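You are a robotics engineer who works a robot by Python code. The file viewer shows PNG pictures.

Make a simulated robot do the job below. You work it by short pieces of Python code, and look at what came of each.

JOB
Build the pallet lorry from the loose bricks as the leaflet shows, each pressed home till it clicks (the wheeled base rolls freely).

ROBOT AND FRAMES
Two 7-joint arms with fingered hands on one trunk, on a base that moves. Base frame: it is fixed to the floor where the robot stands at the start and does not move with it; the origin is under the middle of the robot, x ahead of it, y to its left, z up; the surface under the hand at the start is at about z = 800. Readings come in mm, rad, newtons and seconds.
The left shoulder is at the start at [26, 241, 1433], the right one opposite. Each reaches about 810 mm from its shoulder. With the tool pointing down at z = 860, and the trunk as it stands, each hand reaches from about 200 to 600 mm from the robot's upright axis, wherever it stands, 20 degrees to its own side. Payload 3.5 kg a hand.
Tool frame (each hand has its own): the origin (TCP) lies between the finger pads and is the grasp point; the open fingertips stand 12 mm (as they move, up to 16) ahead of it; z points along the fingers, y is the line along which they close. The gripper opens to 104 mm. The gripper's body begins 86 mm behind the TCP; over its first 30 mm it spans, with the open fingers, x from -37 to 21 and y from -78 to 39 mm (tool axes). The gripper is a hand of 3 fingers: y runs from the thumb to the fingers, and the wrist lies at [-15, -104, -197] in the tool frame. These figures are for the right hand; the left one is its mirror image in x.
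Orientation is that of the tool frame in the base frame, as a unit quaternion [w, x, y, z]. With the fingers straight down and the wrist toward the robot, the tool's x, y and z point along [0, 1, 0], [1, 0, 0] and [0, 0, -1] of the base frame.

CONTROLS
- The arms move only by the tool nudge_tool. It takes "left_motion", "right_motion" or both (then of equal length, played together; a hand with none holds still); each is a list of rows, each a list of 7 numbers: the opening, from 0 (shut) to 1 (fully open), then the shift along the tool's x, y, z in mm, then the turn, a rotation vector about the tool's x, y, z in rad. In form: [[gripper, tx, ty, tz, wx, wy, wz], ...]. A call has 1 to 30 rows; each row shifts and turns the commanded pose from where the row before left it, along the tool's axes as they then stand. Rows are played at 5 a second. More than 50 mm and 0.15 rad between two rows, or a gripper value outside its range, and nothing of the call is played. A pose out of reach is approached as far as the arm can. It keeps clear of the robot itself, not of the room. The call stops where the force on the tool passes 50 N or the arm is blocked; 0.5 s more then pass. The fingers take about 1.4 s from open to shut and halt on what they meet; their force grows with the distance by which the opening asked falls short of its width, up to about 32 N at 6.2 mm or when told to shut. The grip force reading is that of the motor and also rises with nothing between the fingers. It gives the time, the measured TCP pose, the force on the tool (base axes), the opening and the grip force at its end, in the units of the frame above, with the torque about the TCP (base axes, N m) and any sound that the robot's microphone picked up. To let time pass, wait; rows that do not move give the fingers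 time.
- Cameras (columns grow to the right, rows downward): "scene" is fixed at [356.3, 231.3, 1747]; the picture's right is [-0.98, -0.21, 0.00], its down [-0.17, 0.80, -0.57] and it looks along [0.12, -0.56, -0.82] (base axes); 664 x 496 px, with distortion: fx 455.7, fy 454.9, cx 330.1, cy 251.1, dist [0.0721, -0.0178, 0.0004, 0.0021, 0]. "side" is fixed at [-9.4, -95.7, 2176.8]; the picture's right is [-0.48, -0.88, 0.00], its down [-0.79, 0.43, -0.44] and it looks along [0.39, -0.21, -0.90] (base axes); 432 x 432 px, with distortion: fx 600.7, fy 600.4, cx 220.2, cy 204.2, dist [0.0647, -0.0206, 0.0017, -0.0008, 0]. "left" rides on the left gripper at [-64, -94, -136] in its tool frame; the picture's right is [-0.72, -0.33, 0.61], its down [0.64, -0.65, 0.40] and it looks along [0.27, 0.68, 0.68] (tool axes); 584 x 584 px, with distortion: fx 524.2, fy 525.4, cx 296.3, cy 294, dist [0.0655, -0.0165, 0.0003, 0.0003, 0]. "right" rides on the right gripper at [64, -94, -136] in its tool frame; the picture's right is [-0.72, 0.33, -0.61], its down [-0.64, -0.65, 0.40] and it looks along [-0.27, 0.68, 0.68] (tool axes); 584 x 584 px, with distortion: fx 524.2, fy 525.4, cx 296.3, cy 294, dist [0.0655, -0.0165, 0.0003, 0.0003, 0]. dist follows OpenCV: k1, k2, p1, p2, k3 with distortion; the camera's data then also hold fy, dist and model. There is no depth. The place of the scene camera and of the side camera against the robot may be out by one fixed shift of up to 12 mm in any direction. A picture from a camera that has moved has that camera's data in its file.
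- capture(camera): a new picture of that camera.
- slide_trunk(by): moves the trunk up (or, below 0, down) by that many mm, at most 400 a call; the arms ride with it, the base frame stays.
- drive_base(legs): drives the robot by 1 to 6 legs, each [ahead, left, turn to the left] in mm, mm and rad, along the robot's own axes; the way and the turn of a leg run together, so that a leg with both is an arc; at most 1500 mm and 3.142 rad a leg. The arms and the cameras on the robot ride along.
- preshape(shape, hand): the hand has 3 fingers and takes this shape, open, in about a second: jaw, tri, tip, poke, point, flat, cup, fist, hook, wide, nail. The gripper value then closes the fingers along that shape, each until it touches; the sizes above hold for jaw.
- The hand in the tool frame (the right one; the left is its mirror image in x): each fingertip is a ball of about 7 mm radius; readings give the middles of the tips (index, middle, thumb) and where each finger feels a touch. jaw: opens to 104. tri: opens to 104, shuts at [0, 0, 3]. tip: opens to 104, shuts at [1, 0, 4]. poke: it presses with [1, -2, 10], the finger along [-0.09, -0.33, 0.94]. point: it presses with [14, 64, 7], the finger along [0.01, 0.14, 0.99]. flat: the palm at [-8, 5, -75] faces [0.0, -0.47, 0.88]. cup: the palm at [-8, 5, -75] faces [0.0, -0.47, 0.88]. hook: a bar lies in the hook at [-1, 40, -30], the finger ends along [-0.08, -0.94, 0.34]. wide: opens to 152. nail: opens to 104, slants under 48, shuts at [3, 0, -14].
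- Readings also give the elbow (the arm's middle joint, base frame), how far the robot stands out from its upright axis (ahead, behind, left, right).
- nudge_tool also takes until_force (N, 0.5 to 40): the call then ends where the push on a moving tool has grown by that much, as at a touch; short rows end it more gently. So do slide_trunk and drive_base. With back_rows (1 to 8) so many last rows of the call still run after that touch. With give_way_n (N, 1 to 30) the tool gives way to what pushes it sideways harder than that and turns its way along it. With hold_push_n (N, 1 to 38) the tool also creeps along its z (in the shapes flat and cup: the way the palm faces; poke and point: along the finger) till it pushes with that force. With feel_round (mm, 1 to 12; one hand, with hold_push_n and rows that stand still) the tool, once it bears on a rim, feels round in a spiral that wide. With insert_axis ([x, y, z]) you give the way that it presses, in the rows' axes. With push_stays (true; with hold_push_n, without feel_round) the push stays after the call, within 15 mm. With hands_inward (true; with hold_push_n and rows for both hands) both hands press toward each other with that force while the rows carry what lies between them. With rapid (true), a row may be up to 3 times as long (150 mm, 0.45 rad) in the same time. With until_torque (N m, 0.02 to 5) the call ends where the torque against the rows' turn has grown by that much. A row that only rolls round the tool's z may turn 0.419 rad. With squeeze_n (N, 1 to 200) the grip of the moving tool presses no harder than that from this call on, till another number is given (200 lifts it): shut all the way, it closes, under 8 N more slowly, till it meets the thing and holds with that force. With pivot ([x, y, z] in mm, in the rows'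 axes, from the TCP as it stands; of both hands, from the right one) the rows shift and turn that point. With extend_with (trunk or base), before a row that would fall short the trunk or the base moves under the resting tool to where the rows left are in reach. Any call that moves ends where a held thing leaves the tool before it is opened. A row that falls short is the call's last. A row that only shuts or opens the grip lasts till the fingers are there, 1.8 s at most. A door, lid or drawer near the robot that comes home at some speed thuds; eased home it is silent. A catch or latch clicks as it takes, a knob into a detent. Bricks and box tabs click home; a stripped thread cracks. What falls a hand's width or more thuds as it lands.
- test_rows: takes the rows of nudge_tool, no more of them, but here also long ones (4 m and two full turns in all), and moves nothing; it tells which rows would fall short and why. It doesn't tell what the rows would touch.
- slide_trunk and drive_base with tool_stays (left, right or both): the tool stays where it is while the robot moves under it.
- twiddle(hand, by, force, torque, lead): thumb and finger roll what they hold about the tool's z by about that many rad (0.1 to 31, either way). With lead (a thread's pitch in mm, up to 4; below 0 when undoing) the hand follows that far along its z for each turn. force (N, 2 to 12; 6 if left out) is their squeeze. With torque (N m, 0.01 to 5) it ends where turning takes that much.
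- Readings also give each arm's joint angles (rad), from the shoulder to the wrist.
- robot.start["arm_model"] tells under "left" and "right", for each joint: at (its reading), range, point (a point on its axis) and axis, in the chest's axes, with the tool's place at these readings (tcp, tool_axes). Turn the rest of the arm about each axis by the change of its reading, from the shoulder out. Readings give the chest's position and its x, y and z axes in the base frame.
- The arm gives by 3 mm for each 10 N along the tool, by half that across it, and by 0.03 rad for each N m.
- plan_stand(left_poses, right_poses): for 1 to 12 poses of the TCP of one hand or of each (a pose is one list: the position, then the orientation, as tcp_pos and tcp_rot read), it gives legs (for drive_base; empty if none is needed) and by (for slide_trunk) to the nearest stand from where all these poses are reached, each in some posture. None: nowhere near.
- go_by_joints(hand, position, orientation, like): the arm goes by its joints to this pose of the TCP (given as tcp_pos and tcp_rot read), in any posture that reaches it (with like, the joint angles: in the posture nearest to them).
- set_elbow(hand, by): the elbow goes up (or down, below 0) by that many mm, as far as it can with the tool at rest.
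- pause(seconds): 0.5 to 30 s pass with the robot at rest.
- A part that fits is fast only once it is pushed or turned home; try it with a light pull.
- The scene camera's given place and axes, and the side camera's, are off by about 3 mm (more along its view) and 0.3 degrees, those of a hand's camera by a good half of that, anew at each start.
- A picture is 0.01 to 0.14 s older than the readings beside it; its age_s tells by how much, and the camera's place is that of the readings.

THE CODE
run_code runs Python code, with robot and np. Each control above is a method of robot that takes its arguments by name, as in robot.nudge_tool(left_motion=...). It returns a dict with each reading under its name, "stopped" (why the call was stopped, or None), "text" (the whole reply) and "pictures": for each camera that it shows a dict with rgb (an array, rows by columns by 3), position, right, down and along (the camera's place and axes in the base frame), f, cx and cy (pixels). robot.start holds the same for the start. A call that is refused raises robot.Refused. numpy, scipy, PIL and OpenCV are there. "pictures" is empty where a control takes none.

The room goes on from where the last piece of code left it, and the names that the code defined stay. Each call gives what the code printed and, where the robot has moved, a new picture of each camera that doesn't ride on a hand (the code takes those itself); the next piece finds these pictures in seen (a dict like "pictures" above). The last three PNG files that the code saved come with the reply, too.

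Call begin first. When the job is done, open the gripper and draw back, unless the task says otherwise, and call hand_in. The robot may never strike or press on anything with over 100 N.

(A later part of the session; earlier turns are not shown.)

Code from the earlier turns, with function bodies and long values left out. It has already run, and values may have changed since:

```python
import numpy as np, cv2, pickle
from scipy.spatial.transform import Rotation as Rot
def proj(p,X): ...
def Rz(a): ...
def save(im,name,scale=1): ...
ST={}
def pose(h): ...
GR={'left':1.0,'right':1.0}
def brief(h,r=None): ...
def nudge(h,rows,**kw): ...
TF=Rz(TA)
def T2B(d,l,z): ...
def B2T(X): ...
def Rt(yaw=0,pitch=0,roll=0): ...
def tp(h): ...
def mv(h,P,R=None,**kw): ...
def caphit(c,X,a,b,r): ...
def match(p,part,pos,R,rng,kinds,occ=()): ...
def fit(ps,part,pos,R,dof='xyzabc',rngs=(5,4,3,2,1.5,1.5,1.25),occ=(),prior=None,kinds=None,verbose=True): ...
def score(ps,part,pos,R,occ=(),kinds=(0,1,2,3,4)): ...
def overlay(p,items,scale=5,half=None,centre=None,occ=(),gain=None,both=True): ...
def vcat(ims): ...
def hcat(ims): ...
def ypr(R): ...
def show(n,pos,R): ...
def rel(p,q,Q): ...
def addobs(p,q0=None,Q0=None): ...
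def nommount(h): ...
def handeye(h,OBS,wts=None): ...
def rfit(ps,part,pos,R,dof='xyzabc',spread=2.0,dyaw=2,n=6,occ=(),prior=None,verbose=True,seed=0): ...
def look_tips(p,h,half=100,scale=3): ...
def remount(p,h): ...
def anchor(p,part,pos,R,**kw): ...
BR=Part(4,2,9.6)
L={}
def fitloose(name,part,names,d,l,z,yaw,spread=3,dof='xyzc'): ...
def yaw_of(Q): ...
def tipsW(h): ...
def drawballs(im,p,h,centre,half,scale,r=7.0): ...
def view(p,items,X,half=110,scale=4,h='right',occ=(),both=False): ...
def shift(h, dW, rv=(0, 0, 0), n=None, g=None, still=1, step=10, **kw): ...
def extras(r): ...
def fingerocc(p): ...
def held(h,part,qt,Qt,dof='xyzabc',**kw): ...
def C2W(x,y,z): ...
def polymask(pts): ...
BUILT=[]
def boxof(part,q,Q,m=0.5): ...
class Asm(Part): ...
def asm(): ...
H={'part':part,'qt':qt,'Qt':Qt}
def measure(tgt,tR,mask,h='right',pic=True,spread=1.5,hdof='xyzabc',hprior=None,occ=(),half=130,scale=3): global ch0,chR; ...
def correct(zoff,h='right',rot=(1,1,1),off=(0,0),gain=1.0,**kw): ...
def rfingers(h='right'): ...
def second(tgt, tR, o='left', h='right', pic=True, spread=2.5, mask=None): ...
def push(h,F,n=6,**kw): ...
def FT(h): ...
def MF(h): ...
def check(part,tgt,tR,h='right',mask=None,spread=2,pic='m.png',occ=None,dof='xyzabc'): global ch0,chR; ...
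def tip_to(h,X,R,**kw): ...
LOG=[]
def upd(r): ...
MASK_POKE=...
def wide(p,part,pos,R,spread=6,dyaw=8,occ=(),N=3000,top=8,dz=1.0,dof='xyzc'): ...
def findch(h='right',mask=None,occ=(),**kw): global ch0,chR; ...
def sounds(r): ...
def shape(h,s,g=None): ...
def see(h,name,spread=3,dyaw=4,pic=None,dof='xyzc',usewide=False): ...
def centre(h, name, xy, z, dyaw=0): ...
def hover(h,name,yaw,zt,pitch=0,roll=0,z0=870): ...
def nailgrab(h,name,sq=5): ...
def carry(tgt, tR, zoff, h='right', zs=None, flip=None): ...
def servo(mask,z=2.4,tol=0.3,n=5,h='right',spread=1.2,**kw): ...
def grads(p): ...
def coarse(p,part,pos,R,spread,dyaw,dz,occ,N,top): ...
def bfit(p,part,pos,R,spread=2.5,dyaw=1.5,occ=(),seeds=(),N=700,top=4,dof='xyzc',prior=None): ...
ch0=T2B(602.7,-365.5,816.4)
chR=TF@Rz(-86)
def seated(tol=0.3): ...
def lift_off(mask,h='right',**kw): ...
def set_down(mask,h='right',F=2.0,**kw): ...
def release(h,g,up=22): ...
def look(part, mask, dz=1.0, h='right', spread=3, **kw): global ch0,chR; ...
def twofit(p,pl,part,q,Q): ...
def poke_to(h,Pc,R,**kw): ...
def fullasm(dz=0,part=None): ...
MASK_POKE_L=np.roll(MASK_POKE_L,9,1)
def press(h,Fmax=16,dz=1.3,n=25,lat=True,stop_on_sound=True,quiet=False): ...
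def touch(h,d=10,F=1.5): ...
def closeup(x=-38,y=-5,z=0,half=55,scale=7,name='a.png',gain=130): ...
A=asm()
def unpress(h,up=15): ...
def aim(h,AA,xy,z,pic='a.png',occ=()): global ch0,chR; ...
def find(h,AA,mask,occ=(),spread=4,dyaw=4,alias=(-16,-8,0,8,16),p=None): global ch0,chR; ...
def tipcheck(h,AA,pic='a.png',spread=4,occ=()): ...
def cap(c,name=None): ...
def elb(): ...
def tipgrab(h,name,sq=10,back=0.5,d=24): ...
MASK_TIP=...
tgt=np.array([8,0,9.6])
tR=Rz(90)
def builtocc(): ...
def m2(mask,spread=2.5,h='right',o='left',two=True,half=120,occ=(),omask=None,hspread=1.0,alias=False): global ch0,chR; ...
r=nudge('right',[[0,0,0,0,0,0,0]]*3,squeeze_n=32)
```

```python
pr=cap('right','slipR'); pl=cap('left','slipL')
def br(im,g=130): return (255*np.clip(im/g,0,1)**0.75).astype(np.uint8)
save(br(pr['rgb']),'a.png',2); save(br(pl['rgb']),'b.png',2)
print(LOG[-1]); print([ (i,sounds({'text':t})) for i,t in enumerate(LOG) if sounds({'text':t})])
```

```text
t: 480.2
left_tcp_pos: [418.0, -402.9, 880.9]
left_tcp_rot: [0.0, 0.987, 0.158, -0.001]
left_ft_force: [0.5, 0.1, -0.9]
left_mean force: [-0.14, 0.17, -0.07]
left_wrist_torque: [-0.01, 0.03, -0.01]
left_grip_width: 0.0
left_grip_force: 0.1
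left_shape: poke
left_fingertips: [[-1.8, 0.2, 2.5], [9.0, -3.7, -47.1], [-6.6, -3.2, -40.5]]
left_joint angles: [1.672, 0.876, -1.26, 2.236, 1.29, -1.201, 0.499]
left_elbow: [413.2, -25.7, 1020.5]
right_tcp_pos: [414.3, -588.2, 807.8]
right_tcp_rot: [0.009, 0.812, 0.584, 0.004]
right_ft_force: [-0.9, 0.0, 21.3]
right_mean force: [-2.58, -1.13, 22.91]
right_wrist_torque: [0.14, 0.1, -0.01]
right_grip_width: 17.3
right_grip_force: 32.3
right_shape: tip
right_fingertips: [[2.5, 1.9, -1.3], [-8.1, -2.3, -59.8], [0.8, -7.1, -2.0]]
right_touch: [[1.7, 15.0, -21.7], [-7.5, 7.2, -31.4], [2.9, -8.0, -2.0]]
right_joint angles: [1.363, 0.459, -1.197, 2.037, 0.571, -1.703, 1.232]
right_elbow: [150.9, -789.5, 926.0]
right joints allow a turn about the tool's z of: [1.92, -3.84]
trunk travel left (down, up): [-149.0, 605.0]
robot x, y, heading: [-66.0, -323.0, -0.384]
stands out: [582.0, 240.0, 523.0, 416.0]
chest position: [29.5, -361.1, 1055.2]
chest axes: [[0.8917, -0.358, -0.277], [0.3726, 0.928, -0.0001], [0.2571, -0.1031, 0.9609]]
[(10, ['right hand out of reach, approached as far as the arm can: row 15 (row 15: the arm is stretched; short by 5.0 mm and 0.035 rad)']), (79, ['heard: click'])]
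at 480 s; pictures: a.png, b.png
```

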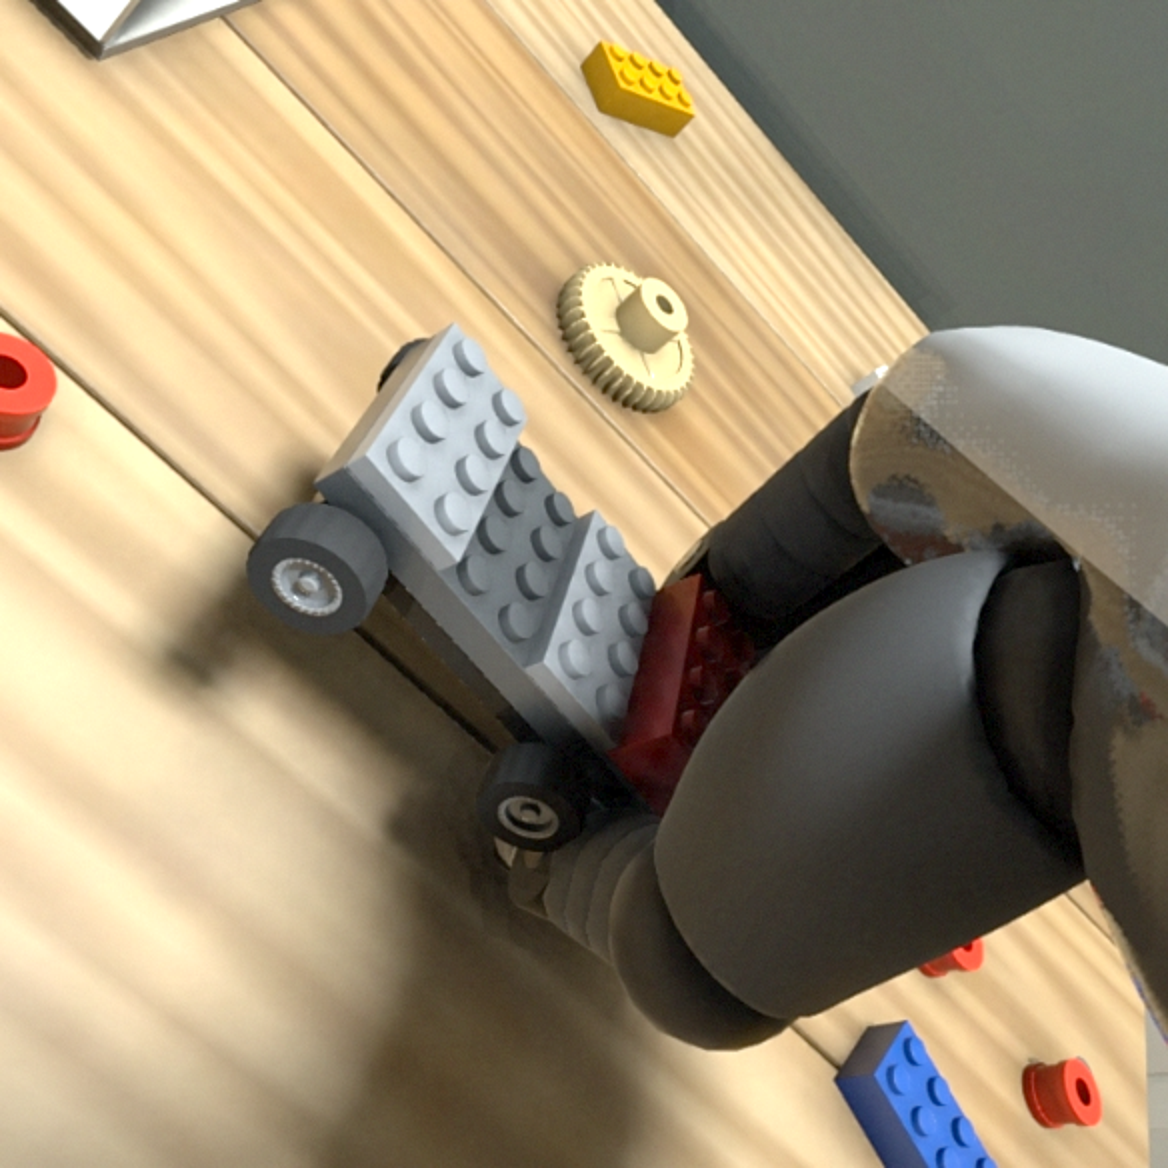

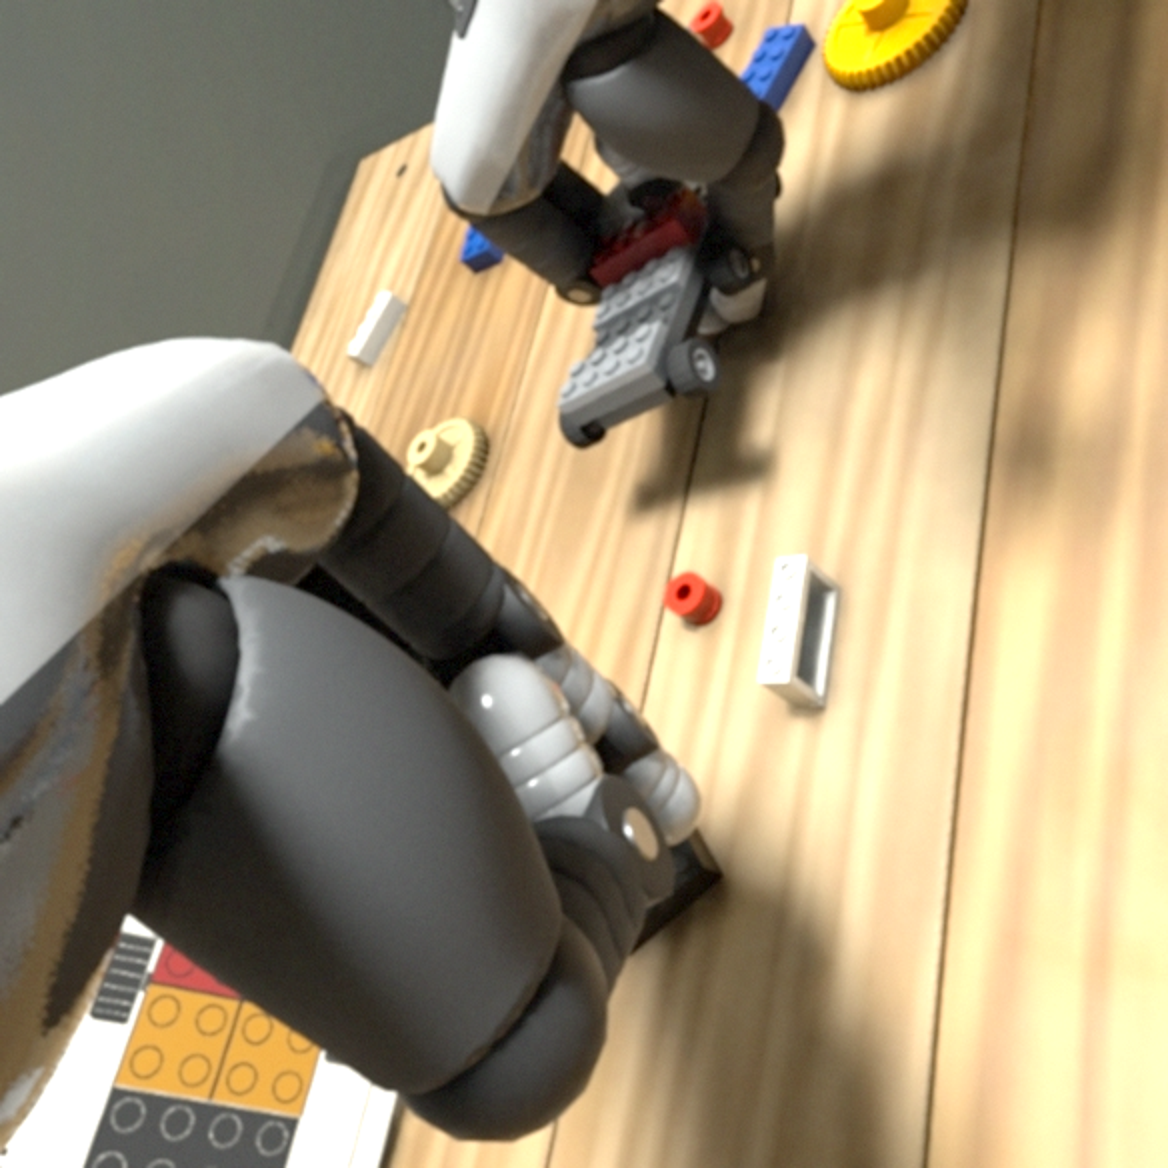

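```python
for i in range(8):
    F=MF('right')
    if F[2]<5: break
    d=[np.clip(f/7,-1,1) for f in F[:2]]+[np.clip(F[2]/5,1.0,3)]
    r=shift('right',TF@np.array(d),n=2,still=2); print(tp('right'),MF('right'),sounds(r),ST['right_grip_width'])
r=nudge('right',[[0,0,0,0,0,0,0]]*4,squeeze_n=10); print(MF('right'),sounds(r),ST['right_grip_width'],ST['right_fingertips'],ST.get('right_touch'))
ims=[br(cap('left')['rgb'])[0:300,180:480]]
r=nudge('right',[[float(g),0,0,0,0,0,0] for g in np.linspace(0.10,0.24,16)]); print(MF('right'),sounds(r),r['stopped'],ST['right_grip_width'],ST['right_fingertips'],ST.get('right_touch'))
ims.append(br(cap('left')['rgb'])[0:300,180:480])
save(hcat(ims),'b.png',2.5); save(br(cap('right')['rgb']),'a.png',1.5)
```

```text
[ 605.72 -388.32  807.9 ] [ 1.5   2.06 16.29] [] 17.0
[ 605.95 -388.34  808.2 ] [ 0.32  0.85 10.82] [] 16.5
[ 605.72 -388.32  808.3 ] [0.76 0.56 7.46] [] 15.9
[ 604.61 -388.23  808.3 ] [1.37 1.03 5.65] [] 15.8
[ 604.33 -388.35  808.5 ] [1.33 0.74 4.44] [] 15.8
[0.64 0.44 5.99] [] 16.3 [[2.1, 4.8, 1.1], [-9.4, -2.1, -58.8], [1.0, -9.2, 0.2]] [[1.8, 16.0, -21.6], [-7.2, 9.2, -30.7], [4.1, -11.3, 4.0]]
[ 0.1  -0.16  3.  ] [] None 24.1 [[0.4, 11.9, 1.8], [-9.4, -2.1, -58.8], [1.2, -16.5, 0.7]] [[3.9, 12.0, 11.4], None, [4.1, -18.3, 8.9]]
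at 491 s; pictures: scene, side, b.png, a.png
```

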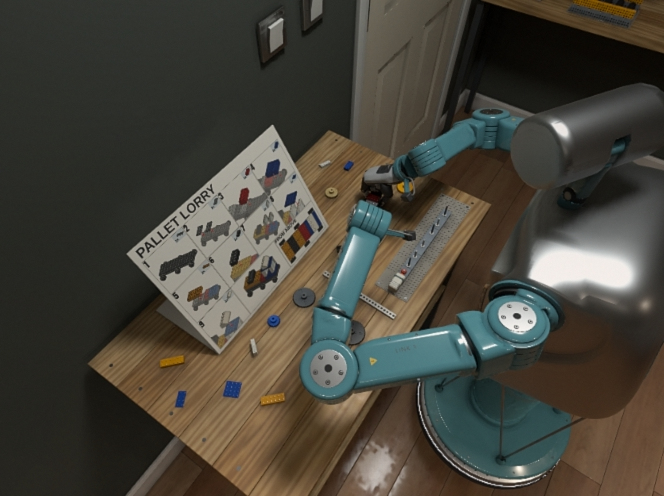

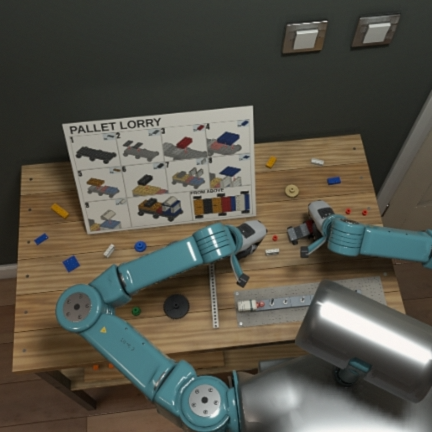

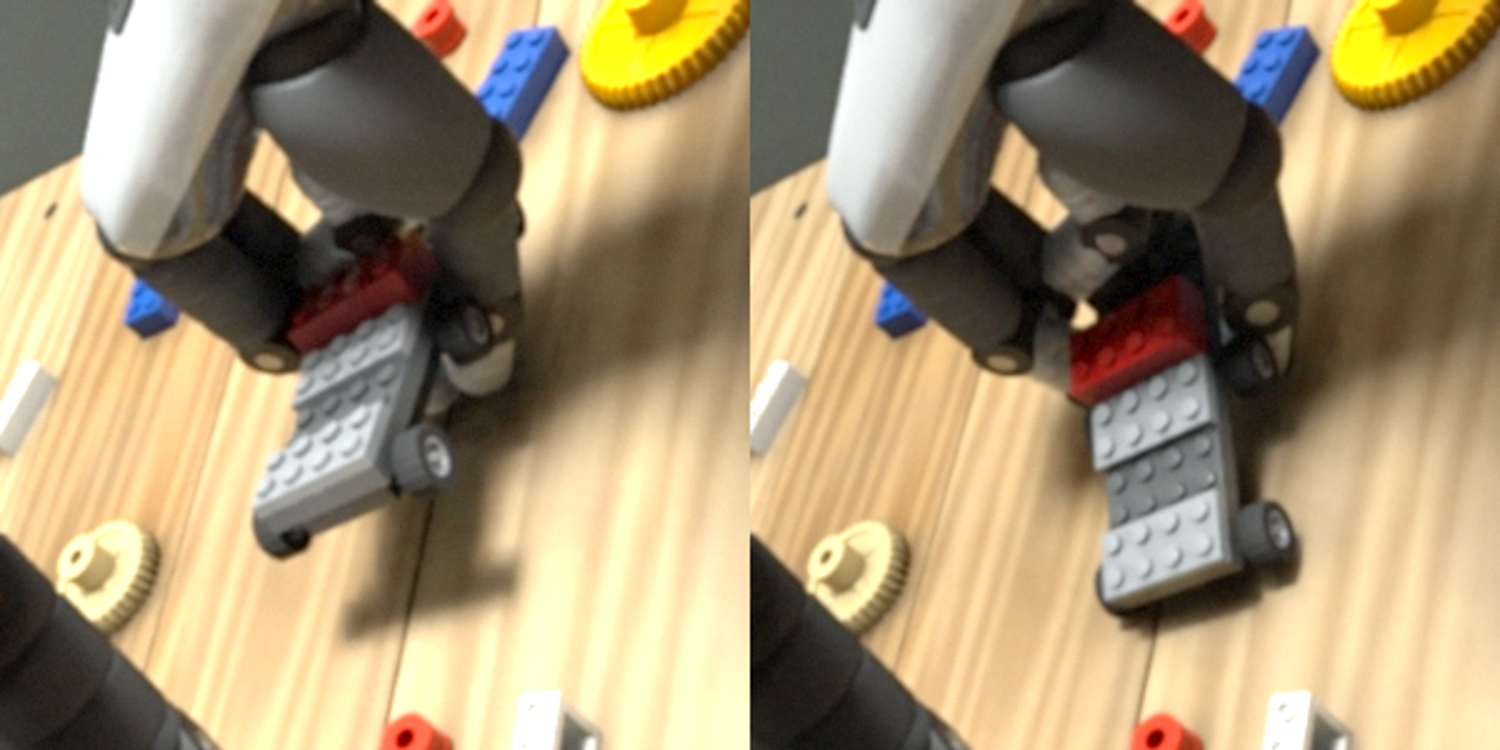

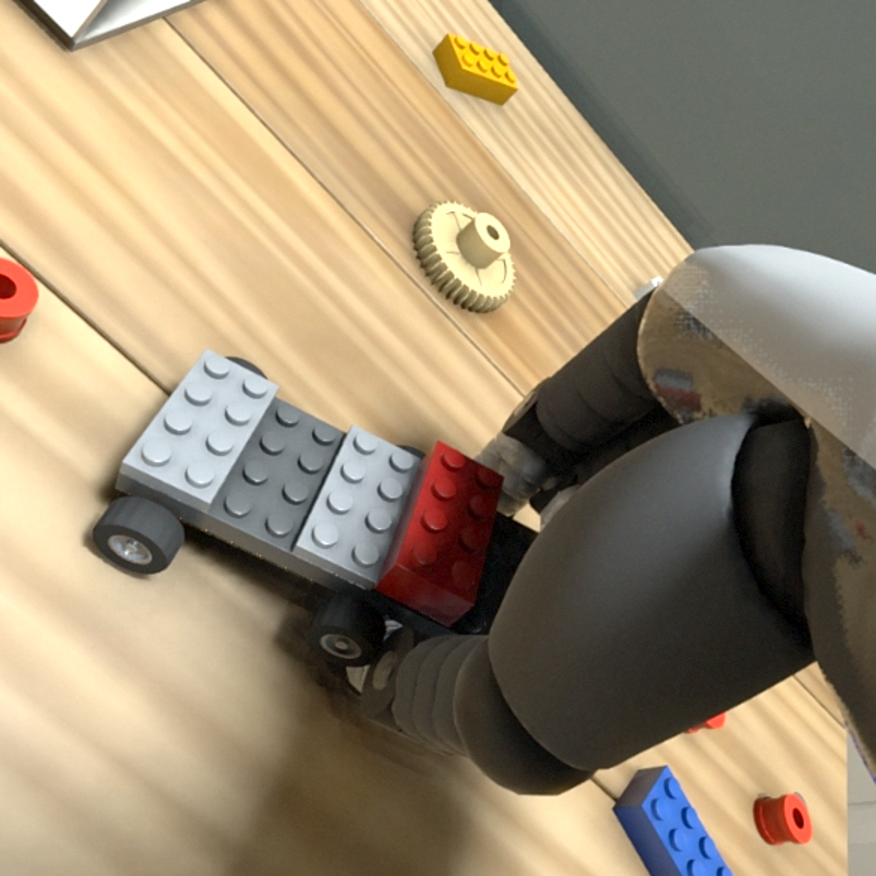

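```python
r=nudge('right',[[float(g),0,0,0,0,0,0] for g in np.linspace(0.25,0.58,28)]); print(MF('right'),sounds(r),r['stopped'],ST['right_grip_width'],ST['right_fingertips'],ST.get('right_touch'))
i1=br(cap('left')['rgb'])[0:300,180:480]
r=shift('right',[0,0,12],step=3); print(sounds(r),ST.get('right_touch'))
r=shift('right',[0,0,33],step=8); print(sounds(r),ST.get('right_touch'))
save(hcat([i1,br(cap('left')['rgb'])[0:300,180:480]]),'b.png',2.5)
shift('right',TF@np.array([0,-25,0]))
MASK_OPEN=polymask(np.array([(290,876),(300,760),(360,720),(480,660),(505,590),(510,560),(535,490),(450,520),(425,490),(460,440),(540,365),(655,285),(700,245),(876,245),(876,700),(600,876)])/1.5)
chR=TF@Rz(-80); p,c,Cq=find('right',fullasm(1.0,BR),MASK_OPEN,spread=5,dyaw=10)
H.pop('lrel',None); look(BR,MASK_OPEN)
```

```text
[ 1.65 -0.13  5.64] [] None 64.6 [[0.3, 37.2, 3.7], [-9.5, -4.4, -47.9], [0.6, -38.6, 3.4]] [None, None, [3.9, -44.0, 12.6]]
[] None
[] None
  find [(-16, 2.79), (-8, 4.35), (0, 2.88), (8, 2.64), (16, 2.22)]
chassis T [ 599.43 -365.84  816.35] ypr [-82.32   0.     0.  ]
ERR [0.37 0.41 0.31] rot [-0.13  1.75  0.24] | in tool [39.2  -0.63 23.84] | chassis [ 599.46 -365.82  816.28] -82.31 sc 4.7 4.2
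ERR2 [0.32 0.26 0.6 ] rot [-0.44  1.24  0.1 ] off [-0.58  1.89  3.99] sc 4.2 4.4
at 501 s; pictures: scene, side, b.png, m.png
```

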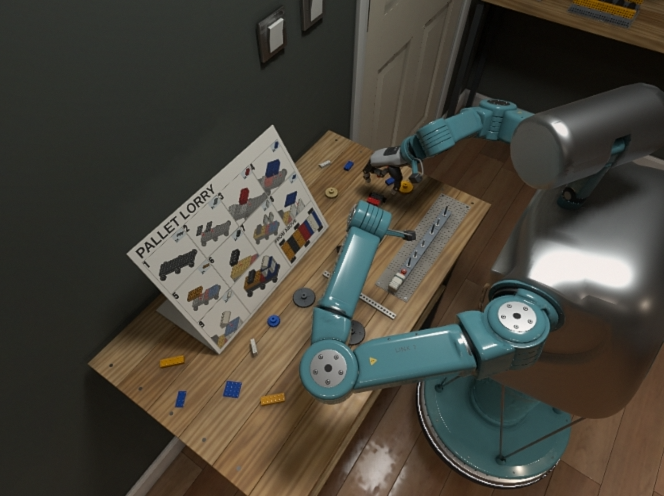

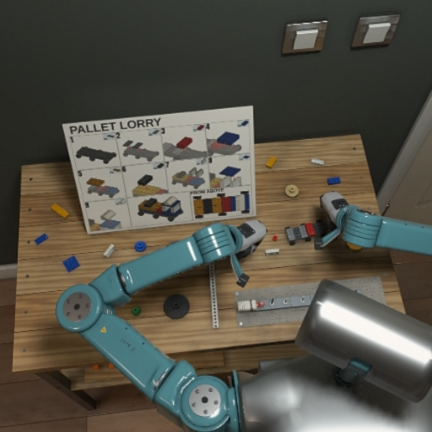

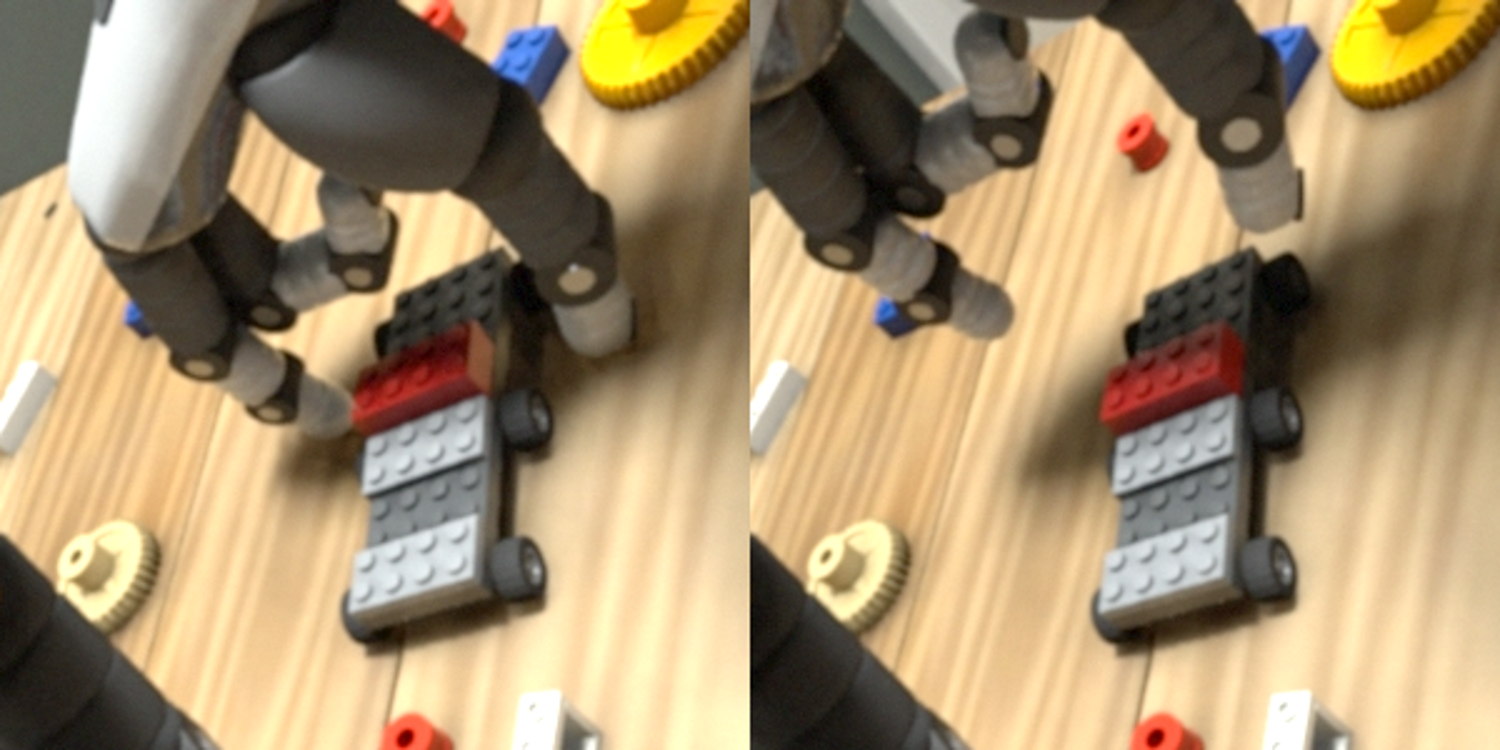

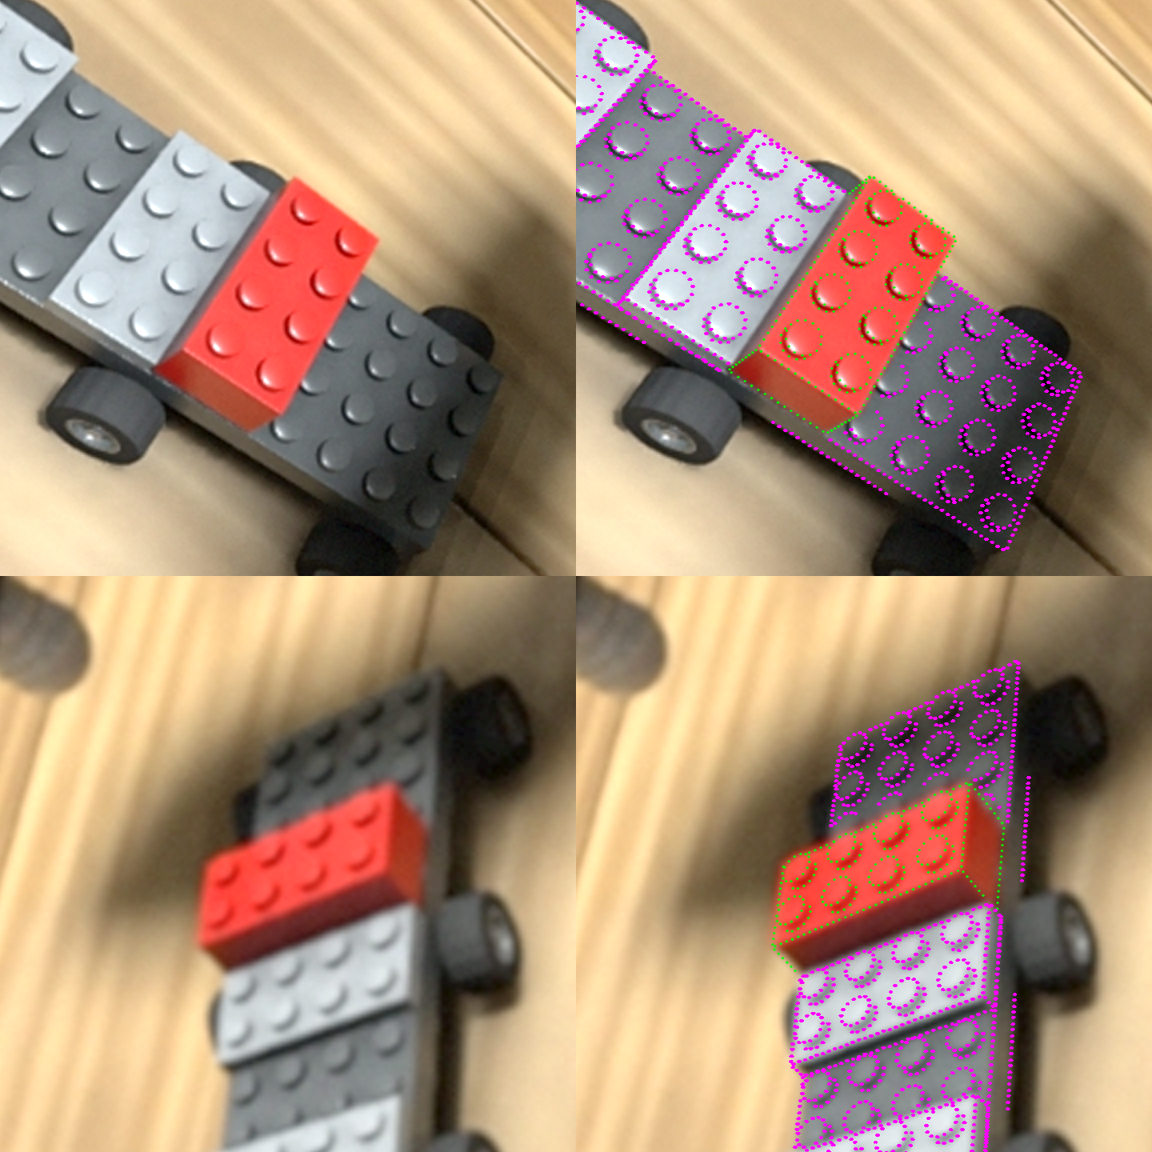

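```python
def press(h,Fmax=16,dz=1.3,n=25,lat=True,stop_on_sound=True,quiet=False,maxdrop=5.0):
    r=nudge(h,[[GR[h],0,0,0,0,0,0]]*3); heard=sounds(r); z0=tipsW(h)[0][2]; Fp=MF(h)[2]
    for i in range(n):
        F=MF(h)
        if F[2]>Fmax: break
        d=np.array([np.clip(f/10,-.5,.5) if abs(f)>1.0 and lat else 0 for f in F[:2]]+[-dz])
        r=shift(h,TF@d,n=2,still=3); F=MF(h); s=sounds(r); heard+=s; z=tipsW(h)[0][2]
        if not quiet or s: print(' ',tp(h),F,'tip',B2T(tipsW(h)[0]),s,r['stopped'] or '')
        if (s and stop_on_sound) or r['stopped']: break
        if z<z0-maxdrop or F[2]<Fp-3: print('SLIP?'); break
        Fp=F[2]
    return heard
mv('right',(570,-500,890),Rt(30),quiet=True)
RL=Rt(-55,-26)
poke_to('left',(8,0,50),RL,quiet=True); poke_to('left',(8,0,28),RL,step=10,quiet=True); elb()
AA=fullasm(0.6,BR); aim('left',AA,(7.7,0),22.5,pic='b.png')
touch('left'); print(press('left',38,2.2)); closeup(8,-5,5)
```

```text
elbows [428.38  51.8  934.2 ] [ 367.83 -791.49  983.4 ]
  find [(-16, 2.33), (-8, 2.5), (0, 3.44), (8, 2.69), (16, 2.4)]
chassis T [ 600.56 -365.45  816.85] ypr [-82.42   0.     0.  ]
left tip in chassis [ 7.51 -0.87 26.42] reading [ 7.55 -0.85 27.  ]
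touch left [ 601.04 -371.01  836.6 ] [[-2.2, -3.0, 8.1], None, None] [] stopped
  [ 600.8  -371.21  836.2 ] [-1.2  -0.24  3.98] tip [ 600.61 -374.45  834.68] [] 
  [ 601.06 -371.32  836.2 ] [-0.21 -0.29  6.4 ] tip [ 600.28 -374.75  833.92] [] 
  [ 602.58 -370.81  835.3 ] [-0.62 -0.54  9.49] tip [ 601.79 -374.25  833.03] [] 
  [ 602.23 -371.28  835.2 ] [-0.7   0.02 12.91] tip [ 602.42 -375.41  832.72] [] 
  [ 602.82 -370.6   834.9 ] [ 0.76  0.38 15.88] tip [ 601.87 -374.33  833.04] [] 
  [ 601.77 -372.54  834.6 ] [-0.78  0.3  19.17] tip [ 600.82 -376.27  832.76] [] 
  [ 601.55 -372.53  834.9 ] [-0.9  -0.31 22.1 ] tip [ 601.93 -376.26  833.12] [] 
  [ 603.03 -371.38  834.8 ] [ 0.76 -0.24 25.04] tip [ 601.91 -372.39  832.07] [] 
  [ 601.32 -371.43  835.4 ] [ 1.04 -0.22 28.03] tip [ 600.33 -374.04  832.39] [] 
  [ 600.96 -373.2   833.5 ] [-1.12 -0.13 30.36] tip [ 601.11 -376.06  831.06] [] 
  [ 598.44 -374.44  832.1 ] [-4.28 -0.59 31.44] tip [ 600.3  -379.82  829.73] [] 
  [ 598.42 -374.13  832.  ] [-3.23 -0.24 34.5 ] tip [ 599.4  -379.97  830.72] ['heard: click'] 
['heard: click']
at 526 s; pictures: scene, side, b.png, a.png
```

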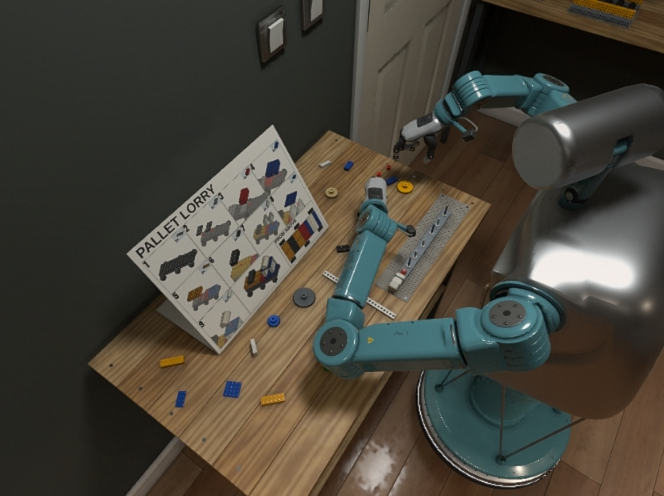

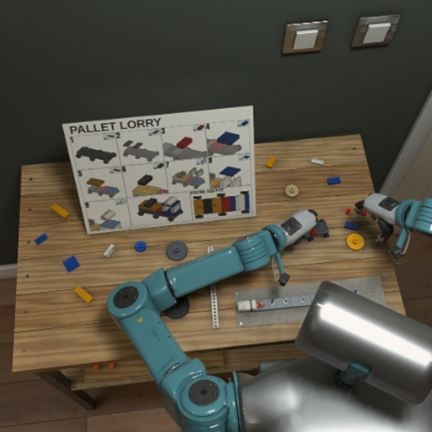

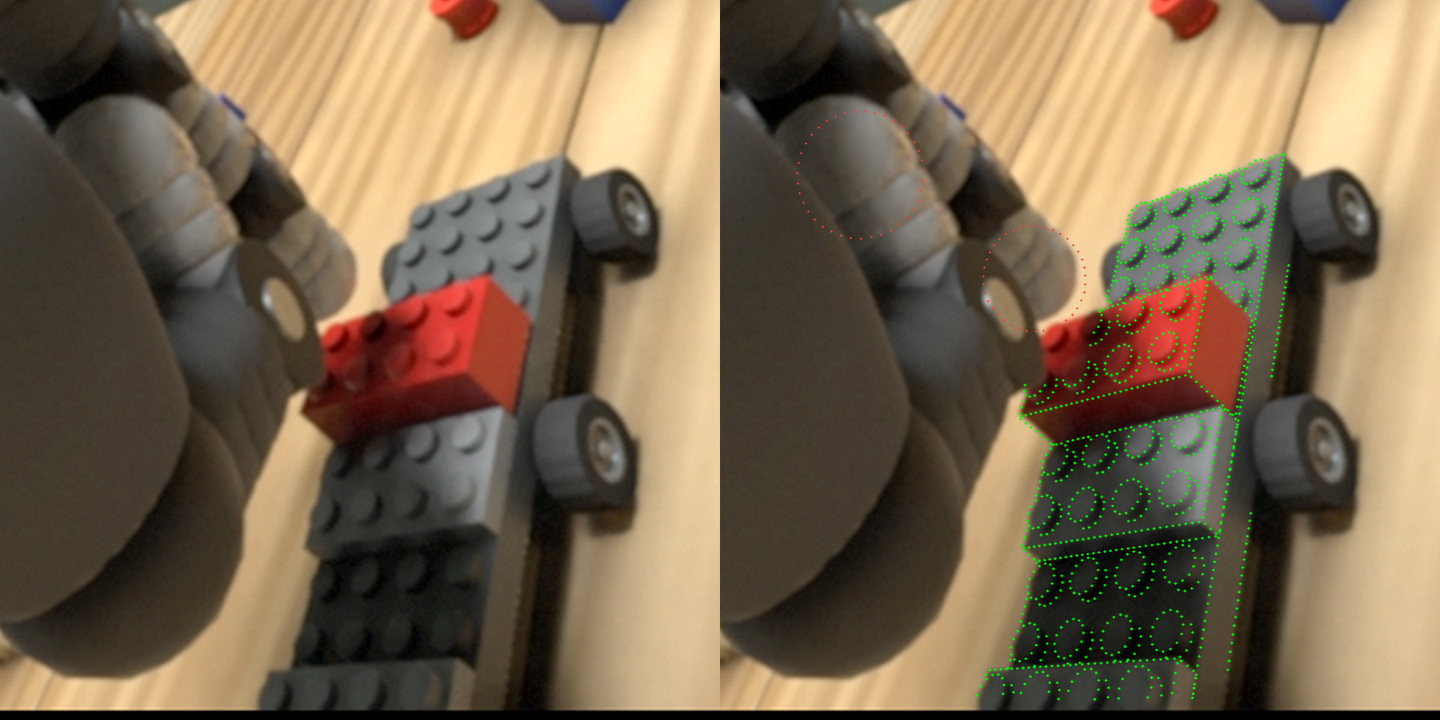

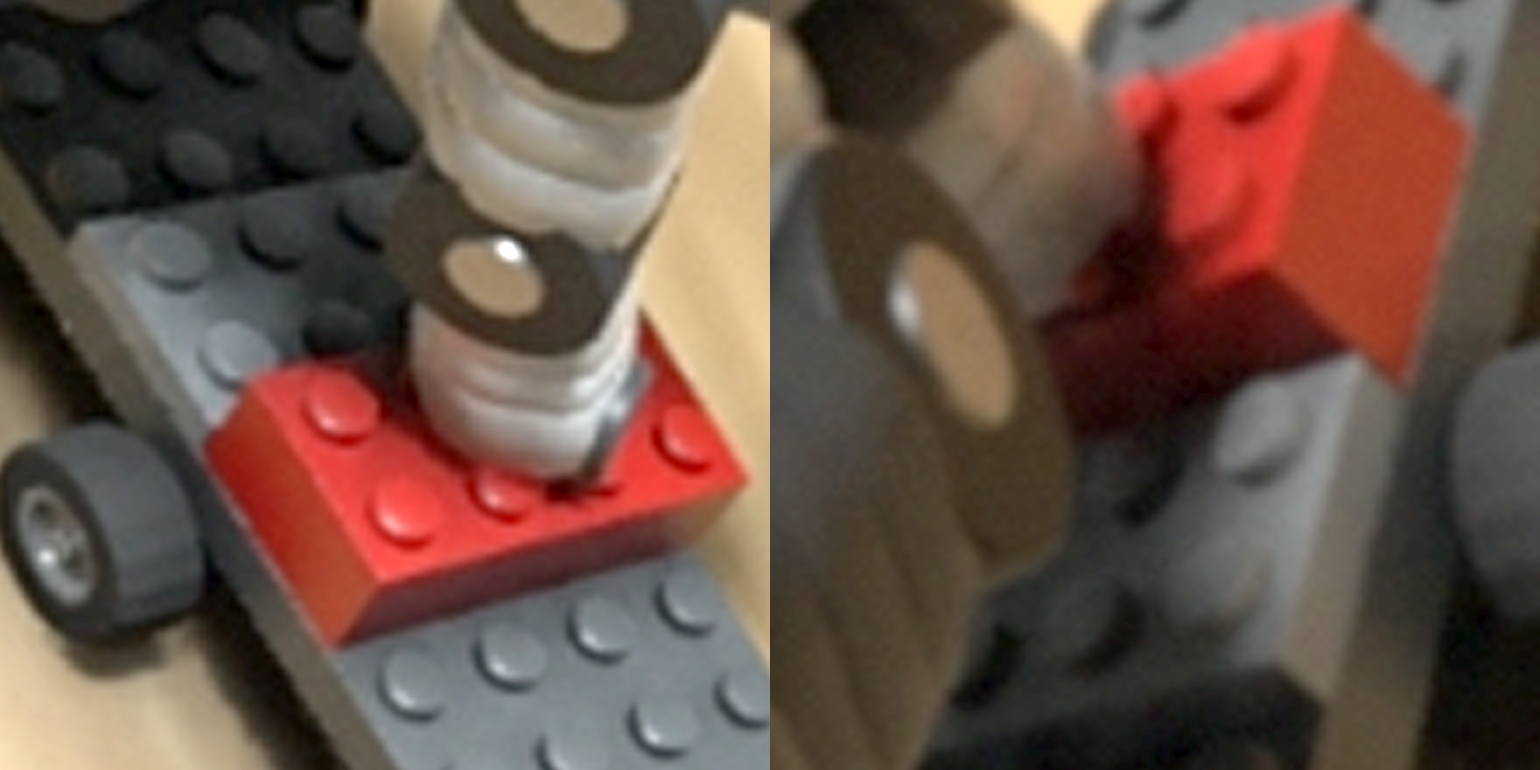

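```python
BUILT.append(('red',BR,tgt.copy(),tR.copy())); A=asm()
unpress('left',up=20)
def park_left(P=(540,-215,880),yaw=-50):
    t=tp('left'); mv('left',(t[0]-15,t[1]+50,max(t[2]+10,885)),None,quiet=True); mv('left',P,Rt(yaw),quiet=True); H.pop('lrel',None)
park_left()
shape('right','tip',0.43)
L['blue1']=(BR,T2B(607.6,-483.1,809.6),TF@Rz(68))
hover('right','blue1',68,845); elb(); see('right','blue1')
centre('right','blue1',(0.3,-0.7),18); p=see('right','blue1',pic='a.png'); save(br(p['rgb']),'b.png',1.5)
```

```text
off left [ 600.03 -370.12  853.1 ] []
right t 541.4 pos [ 379.7 -677.3  844.5] F [0.0, -0.1, -0.4] T [0.0, 0.02, 0.01] w 43.9 gf 0.1 stop None
   err [-0.32 -0.44 -0.5 ] [-0.02  0.26  0.15]
elbows [ 395.09  132.07 1018.1 ] [ 389.13 -765.09  956.3 ]
blue1 [ 607.45 -481.62  809.19] yaw 68.3 tool yaw 68.2 in tool [ 0.66  1.98 35.31] tips [ 0.1 28.4  4.2] [  0.3 -29.3   2.8] score 4.83
blue1 [ 607.24 -482.01  809.99] yaw 68.3 tool yaw 68.2 in tool [-0.56 -0.45 18.31] tips [ 0.1 28.4  4.2] [  0.3 -29.3   2.8] score 4.28
at 542 s; pictures: scene, side, a.png, b.png
```

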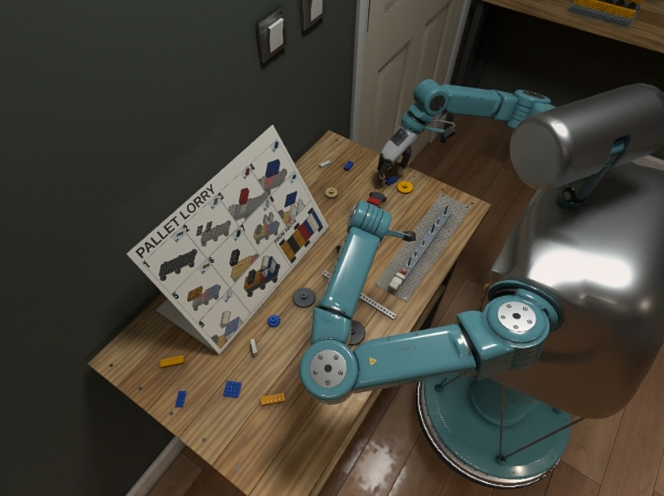

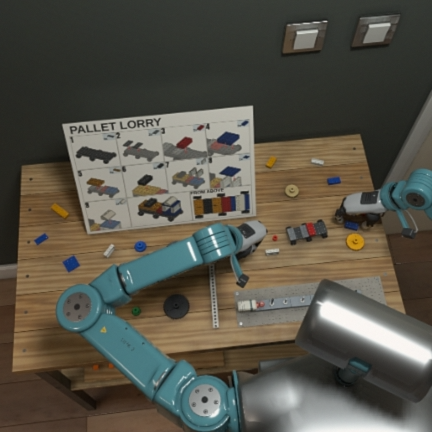

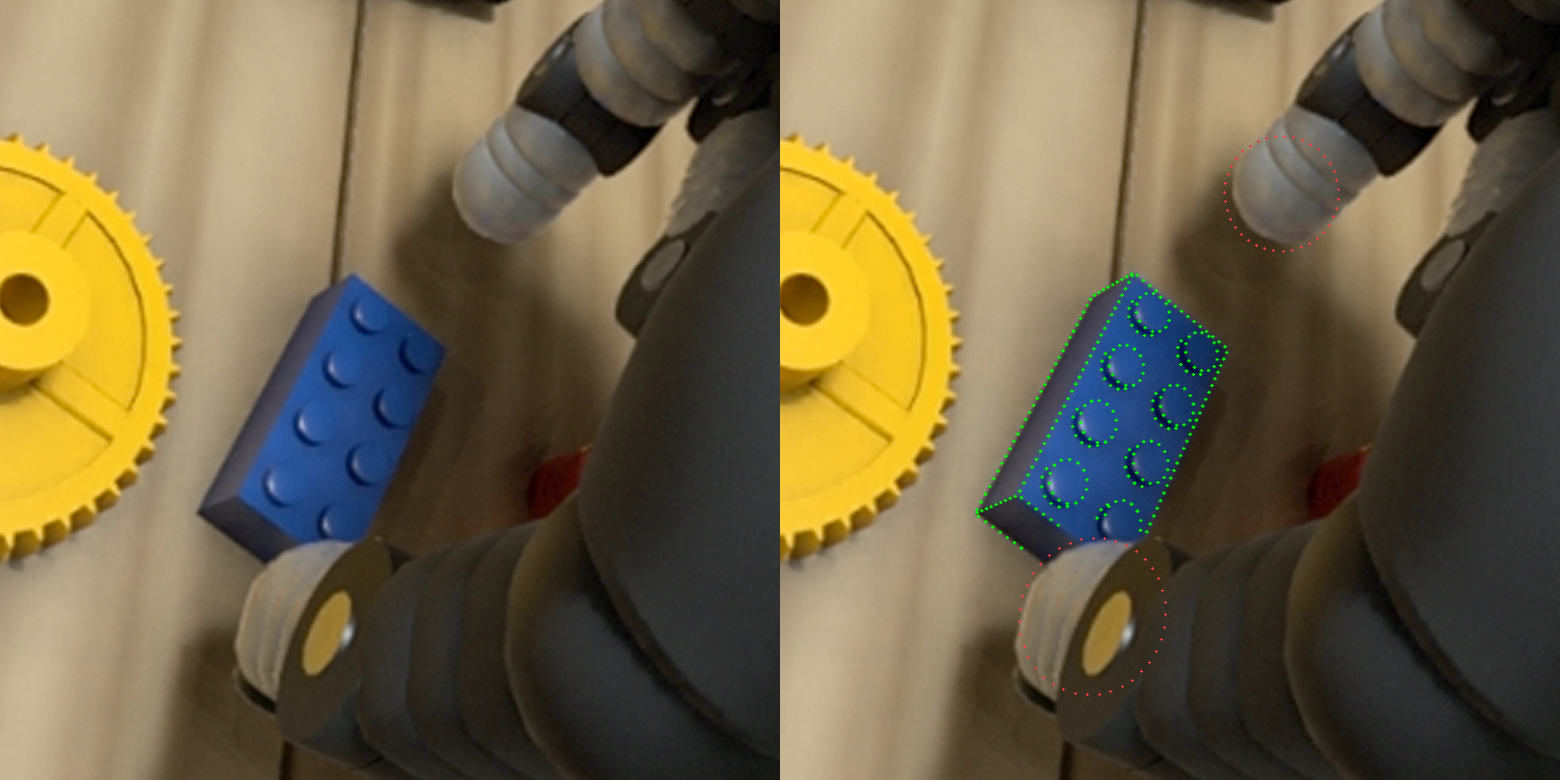

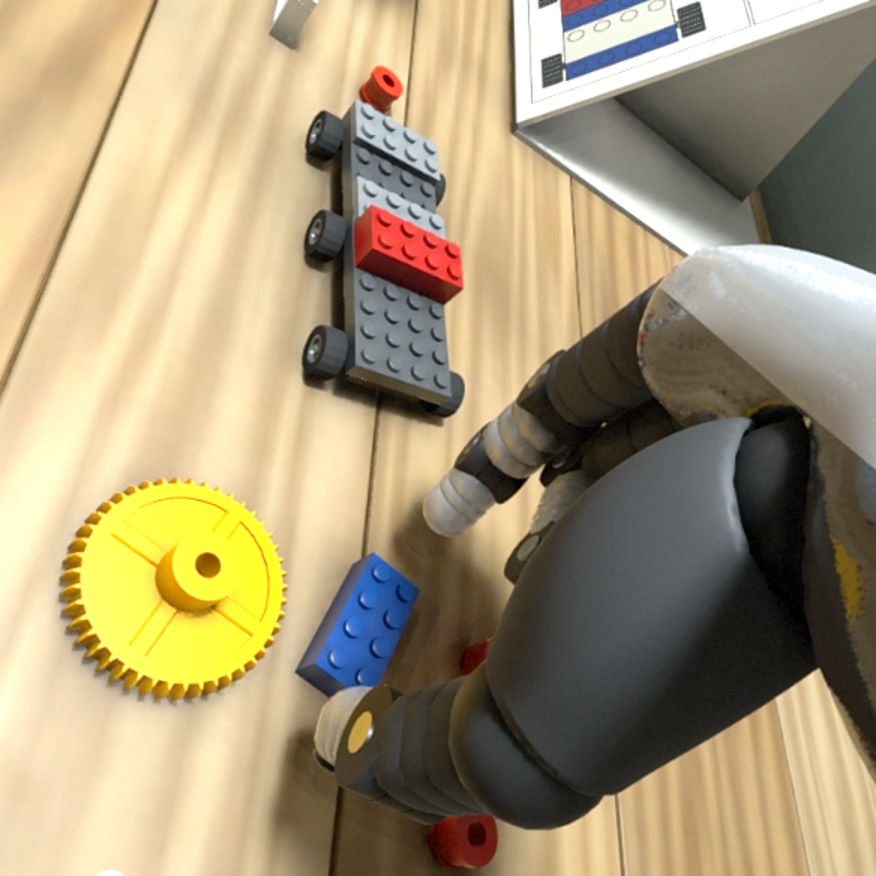

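```python
shift('right',pose('right')[1]@np.array([-0.7,0,0]))
tipgrab('right','blue1')
shift('right',[0,0,25],step=12); mv('right',(603,-430,868),Rt(8),quiet=True,step=25)
def findheld(mask,**kw):
    t,R=pose('right'); return find('right',A,mask,occ=[boxof(H['part'],t+R@H['qt'],R@H['Qt'],1.5)],**kw)
findheld(MASK_TIP)
tgt=np.array([24,0,9.6]); tR=Rz(90)
carry(tgt+[3,0,0],tR,15); m2(MASK_TIP)
```

```text
touch right [ 607.76 -480.91  812.1 ] None [] stopped
blue1 [ 606.94 -481.33  809.81] yaw 68.3 tool yaw 68.2 in tool [ 0.67 -0.75  2.49] tips [ 0.1 28.4  4.2] [  0.3 -29.3   2.8] score 4.18
right t 550.1 pos [ 381.  -675.   812.5] F [1.3, 0.1, 0.2] T [0.0, -0.02, -0.01] w 25.1 gf 10.4 stop None
[[1.0, 13.6, 4.8], None, [-0.4, -18.4, 2.3]] [[0.8, 18.1, 3.4], [-7.7, -3.6, -53.5], [0.6, -23.3, 2.8]] []
held in tool [ 0.65 -1.33  3.13] world ypr [69.25 -0.69 -0.58] tool ypr [68.15  0.19  0.17]
right t 551.1 pos [ 381.1 -674.5  838.2] F [0.5, -0.5, 1.0] T [0.0, -0.01, 0.02] w 25.1 gf 10.1 stop None
[[0.1, 14.2, 4.3], None, [-0.6, -17.2, 3.6]] []
held in tool [ 0.55 -1.16  3.44] world ypr [69.18 -0.84 -0.21] tool ypr [68.15  0.15  0.06]
  find [(-16, 3.04), (-8, 2.88), (0, 4.4), (8, 3.09), (16, 2.92)]
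chassis T [ 601.26 -367.74  816.08] ypr [-82.37   0.     0.  ]
hand ypr [6.6  0.99 0.25]
right t 556.3 pos [ 412.1 -595.2  844.4] F [-0.3, -0.1, -0.4] T [0.02, -0.01, -0.02] w 25.7 gf 10.8 stop None
ERR [ 2.7   0.83 15.12] rot [-1.45  0.54 -1.29] | in tool [ 0.74 -0.47  3.46] | chassis [ 601.37 -368.35  816.23] -82.17 sc 3.1 4.2
ERR2 [ 2.59  0.63 15.39] rot [-1.61  0.8  -1.33] off [-0.99  0.44  4.17] sc 4.0 3.0
at 556 s; pictures: scene, side, a.png, b.png, m.png
```

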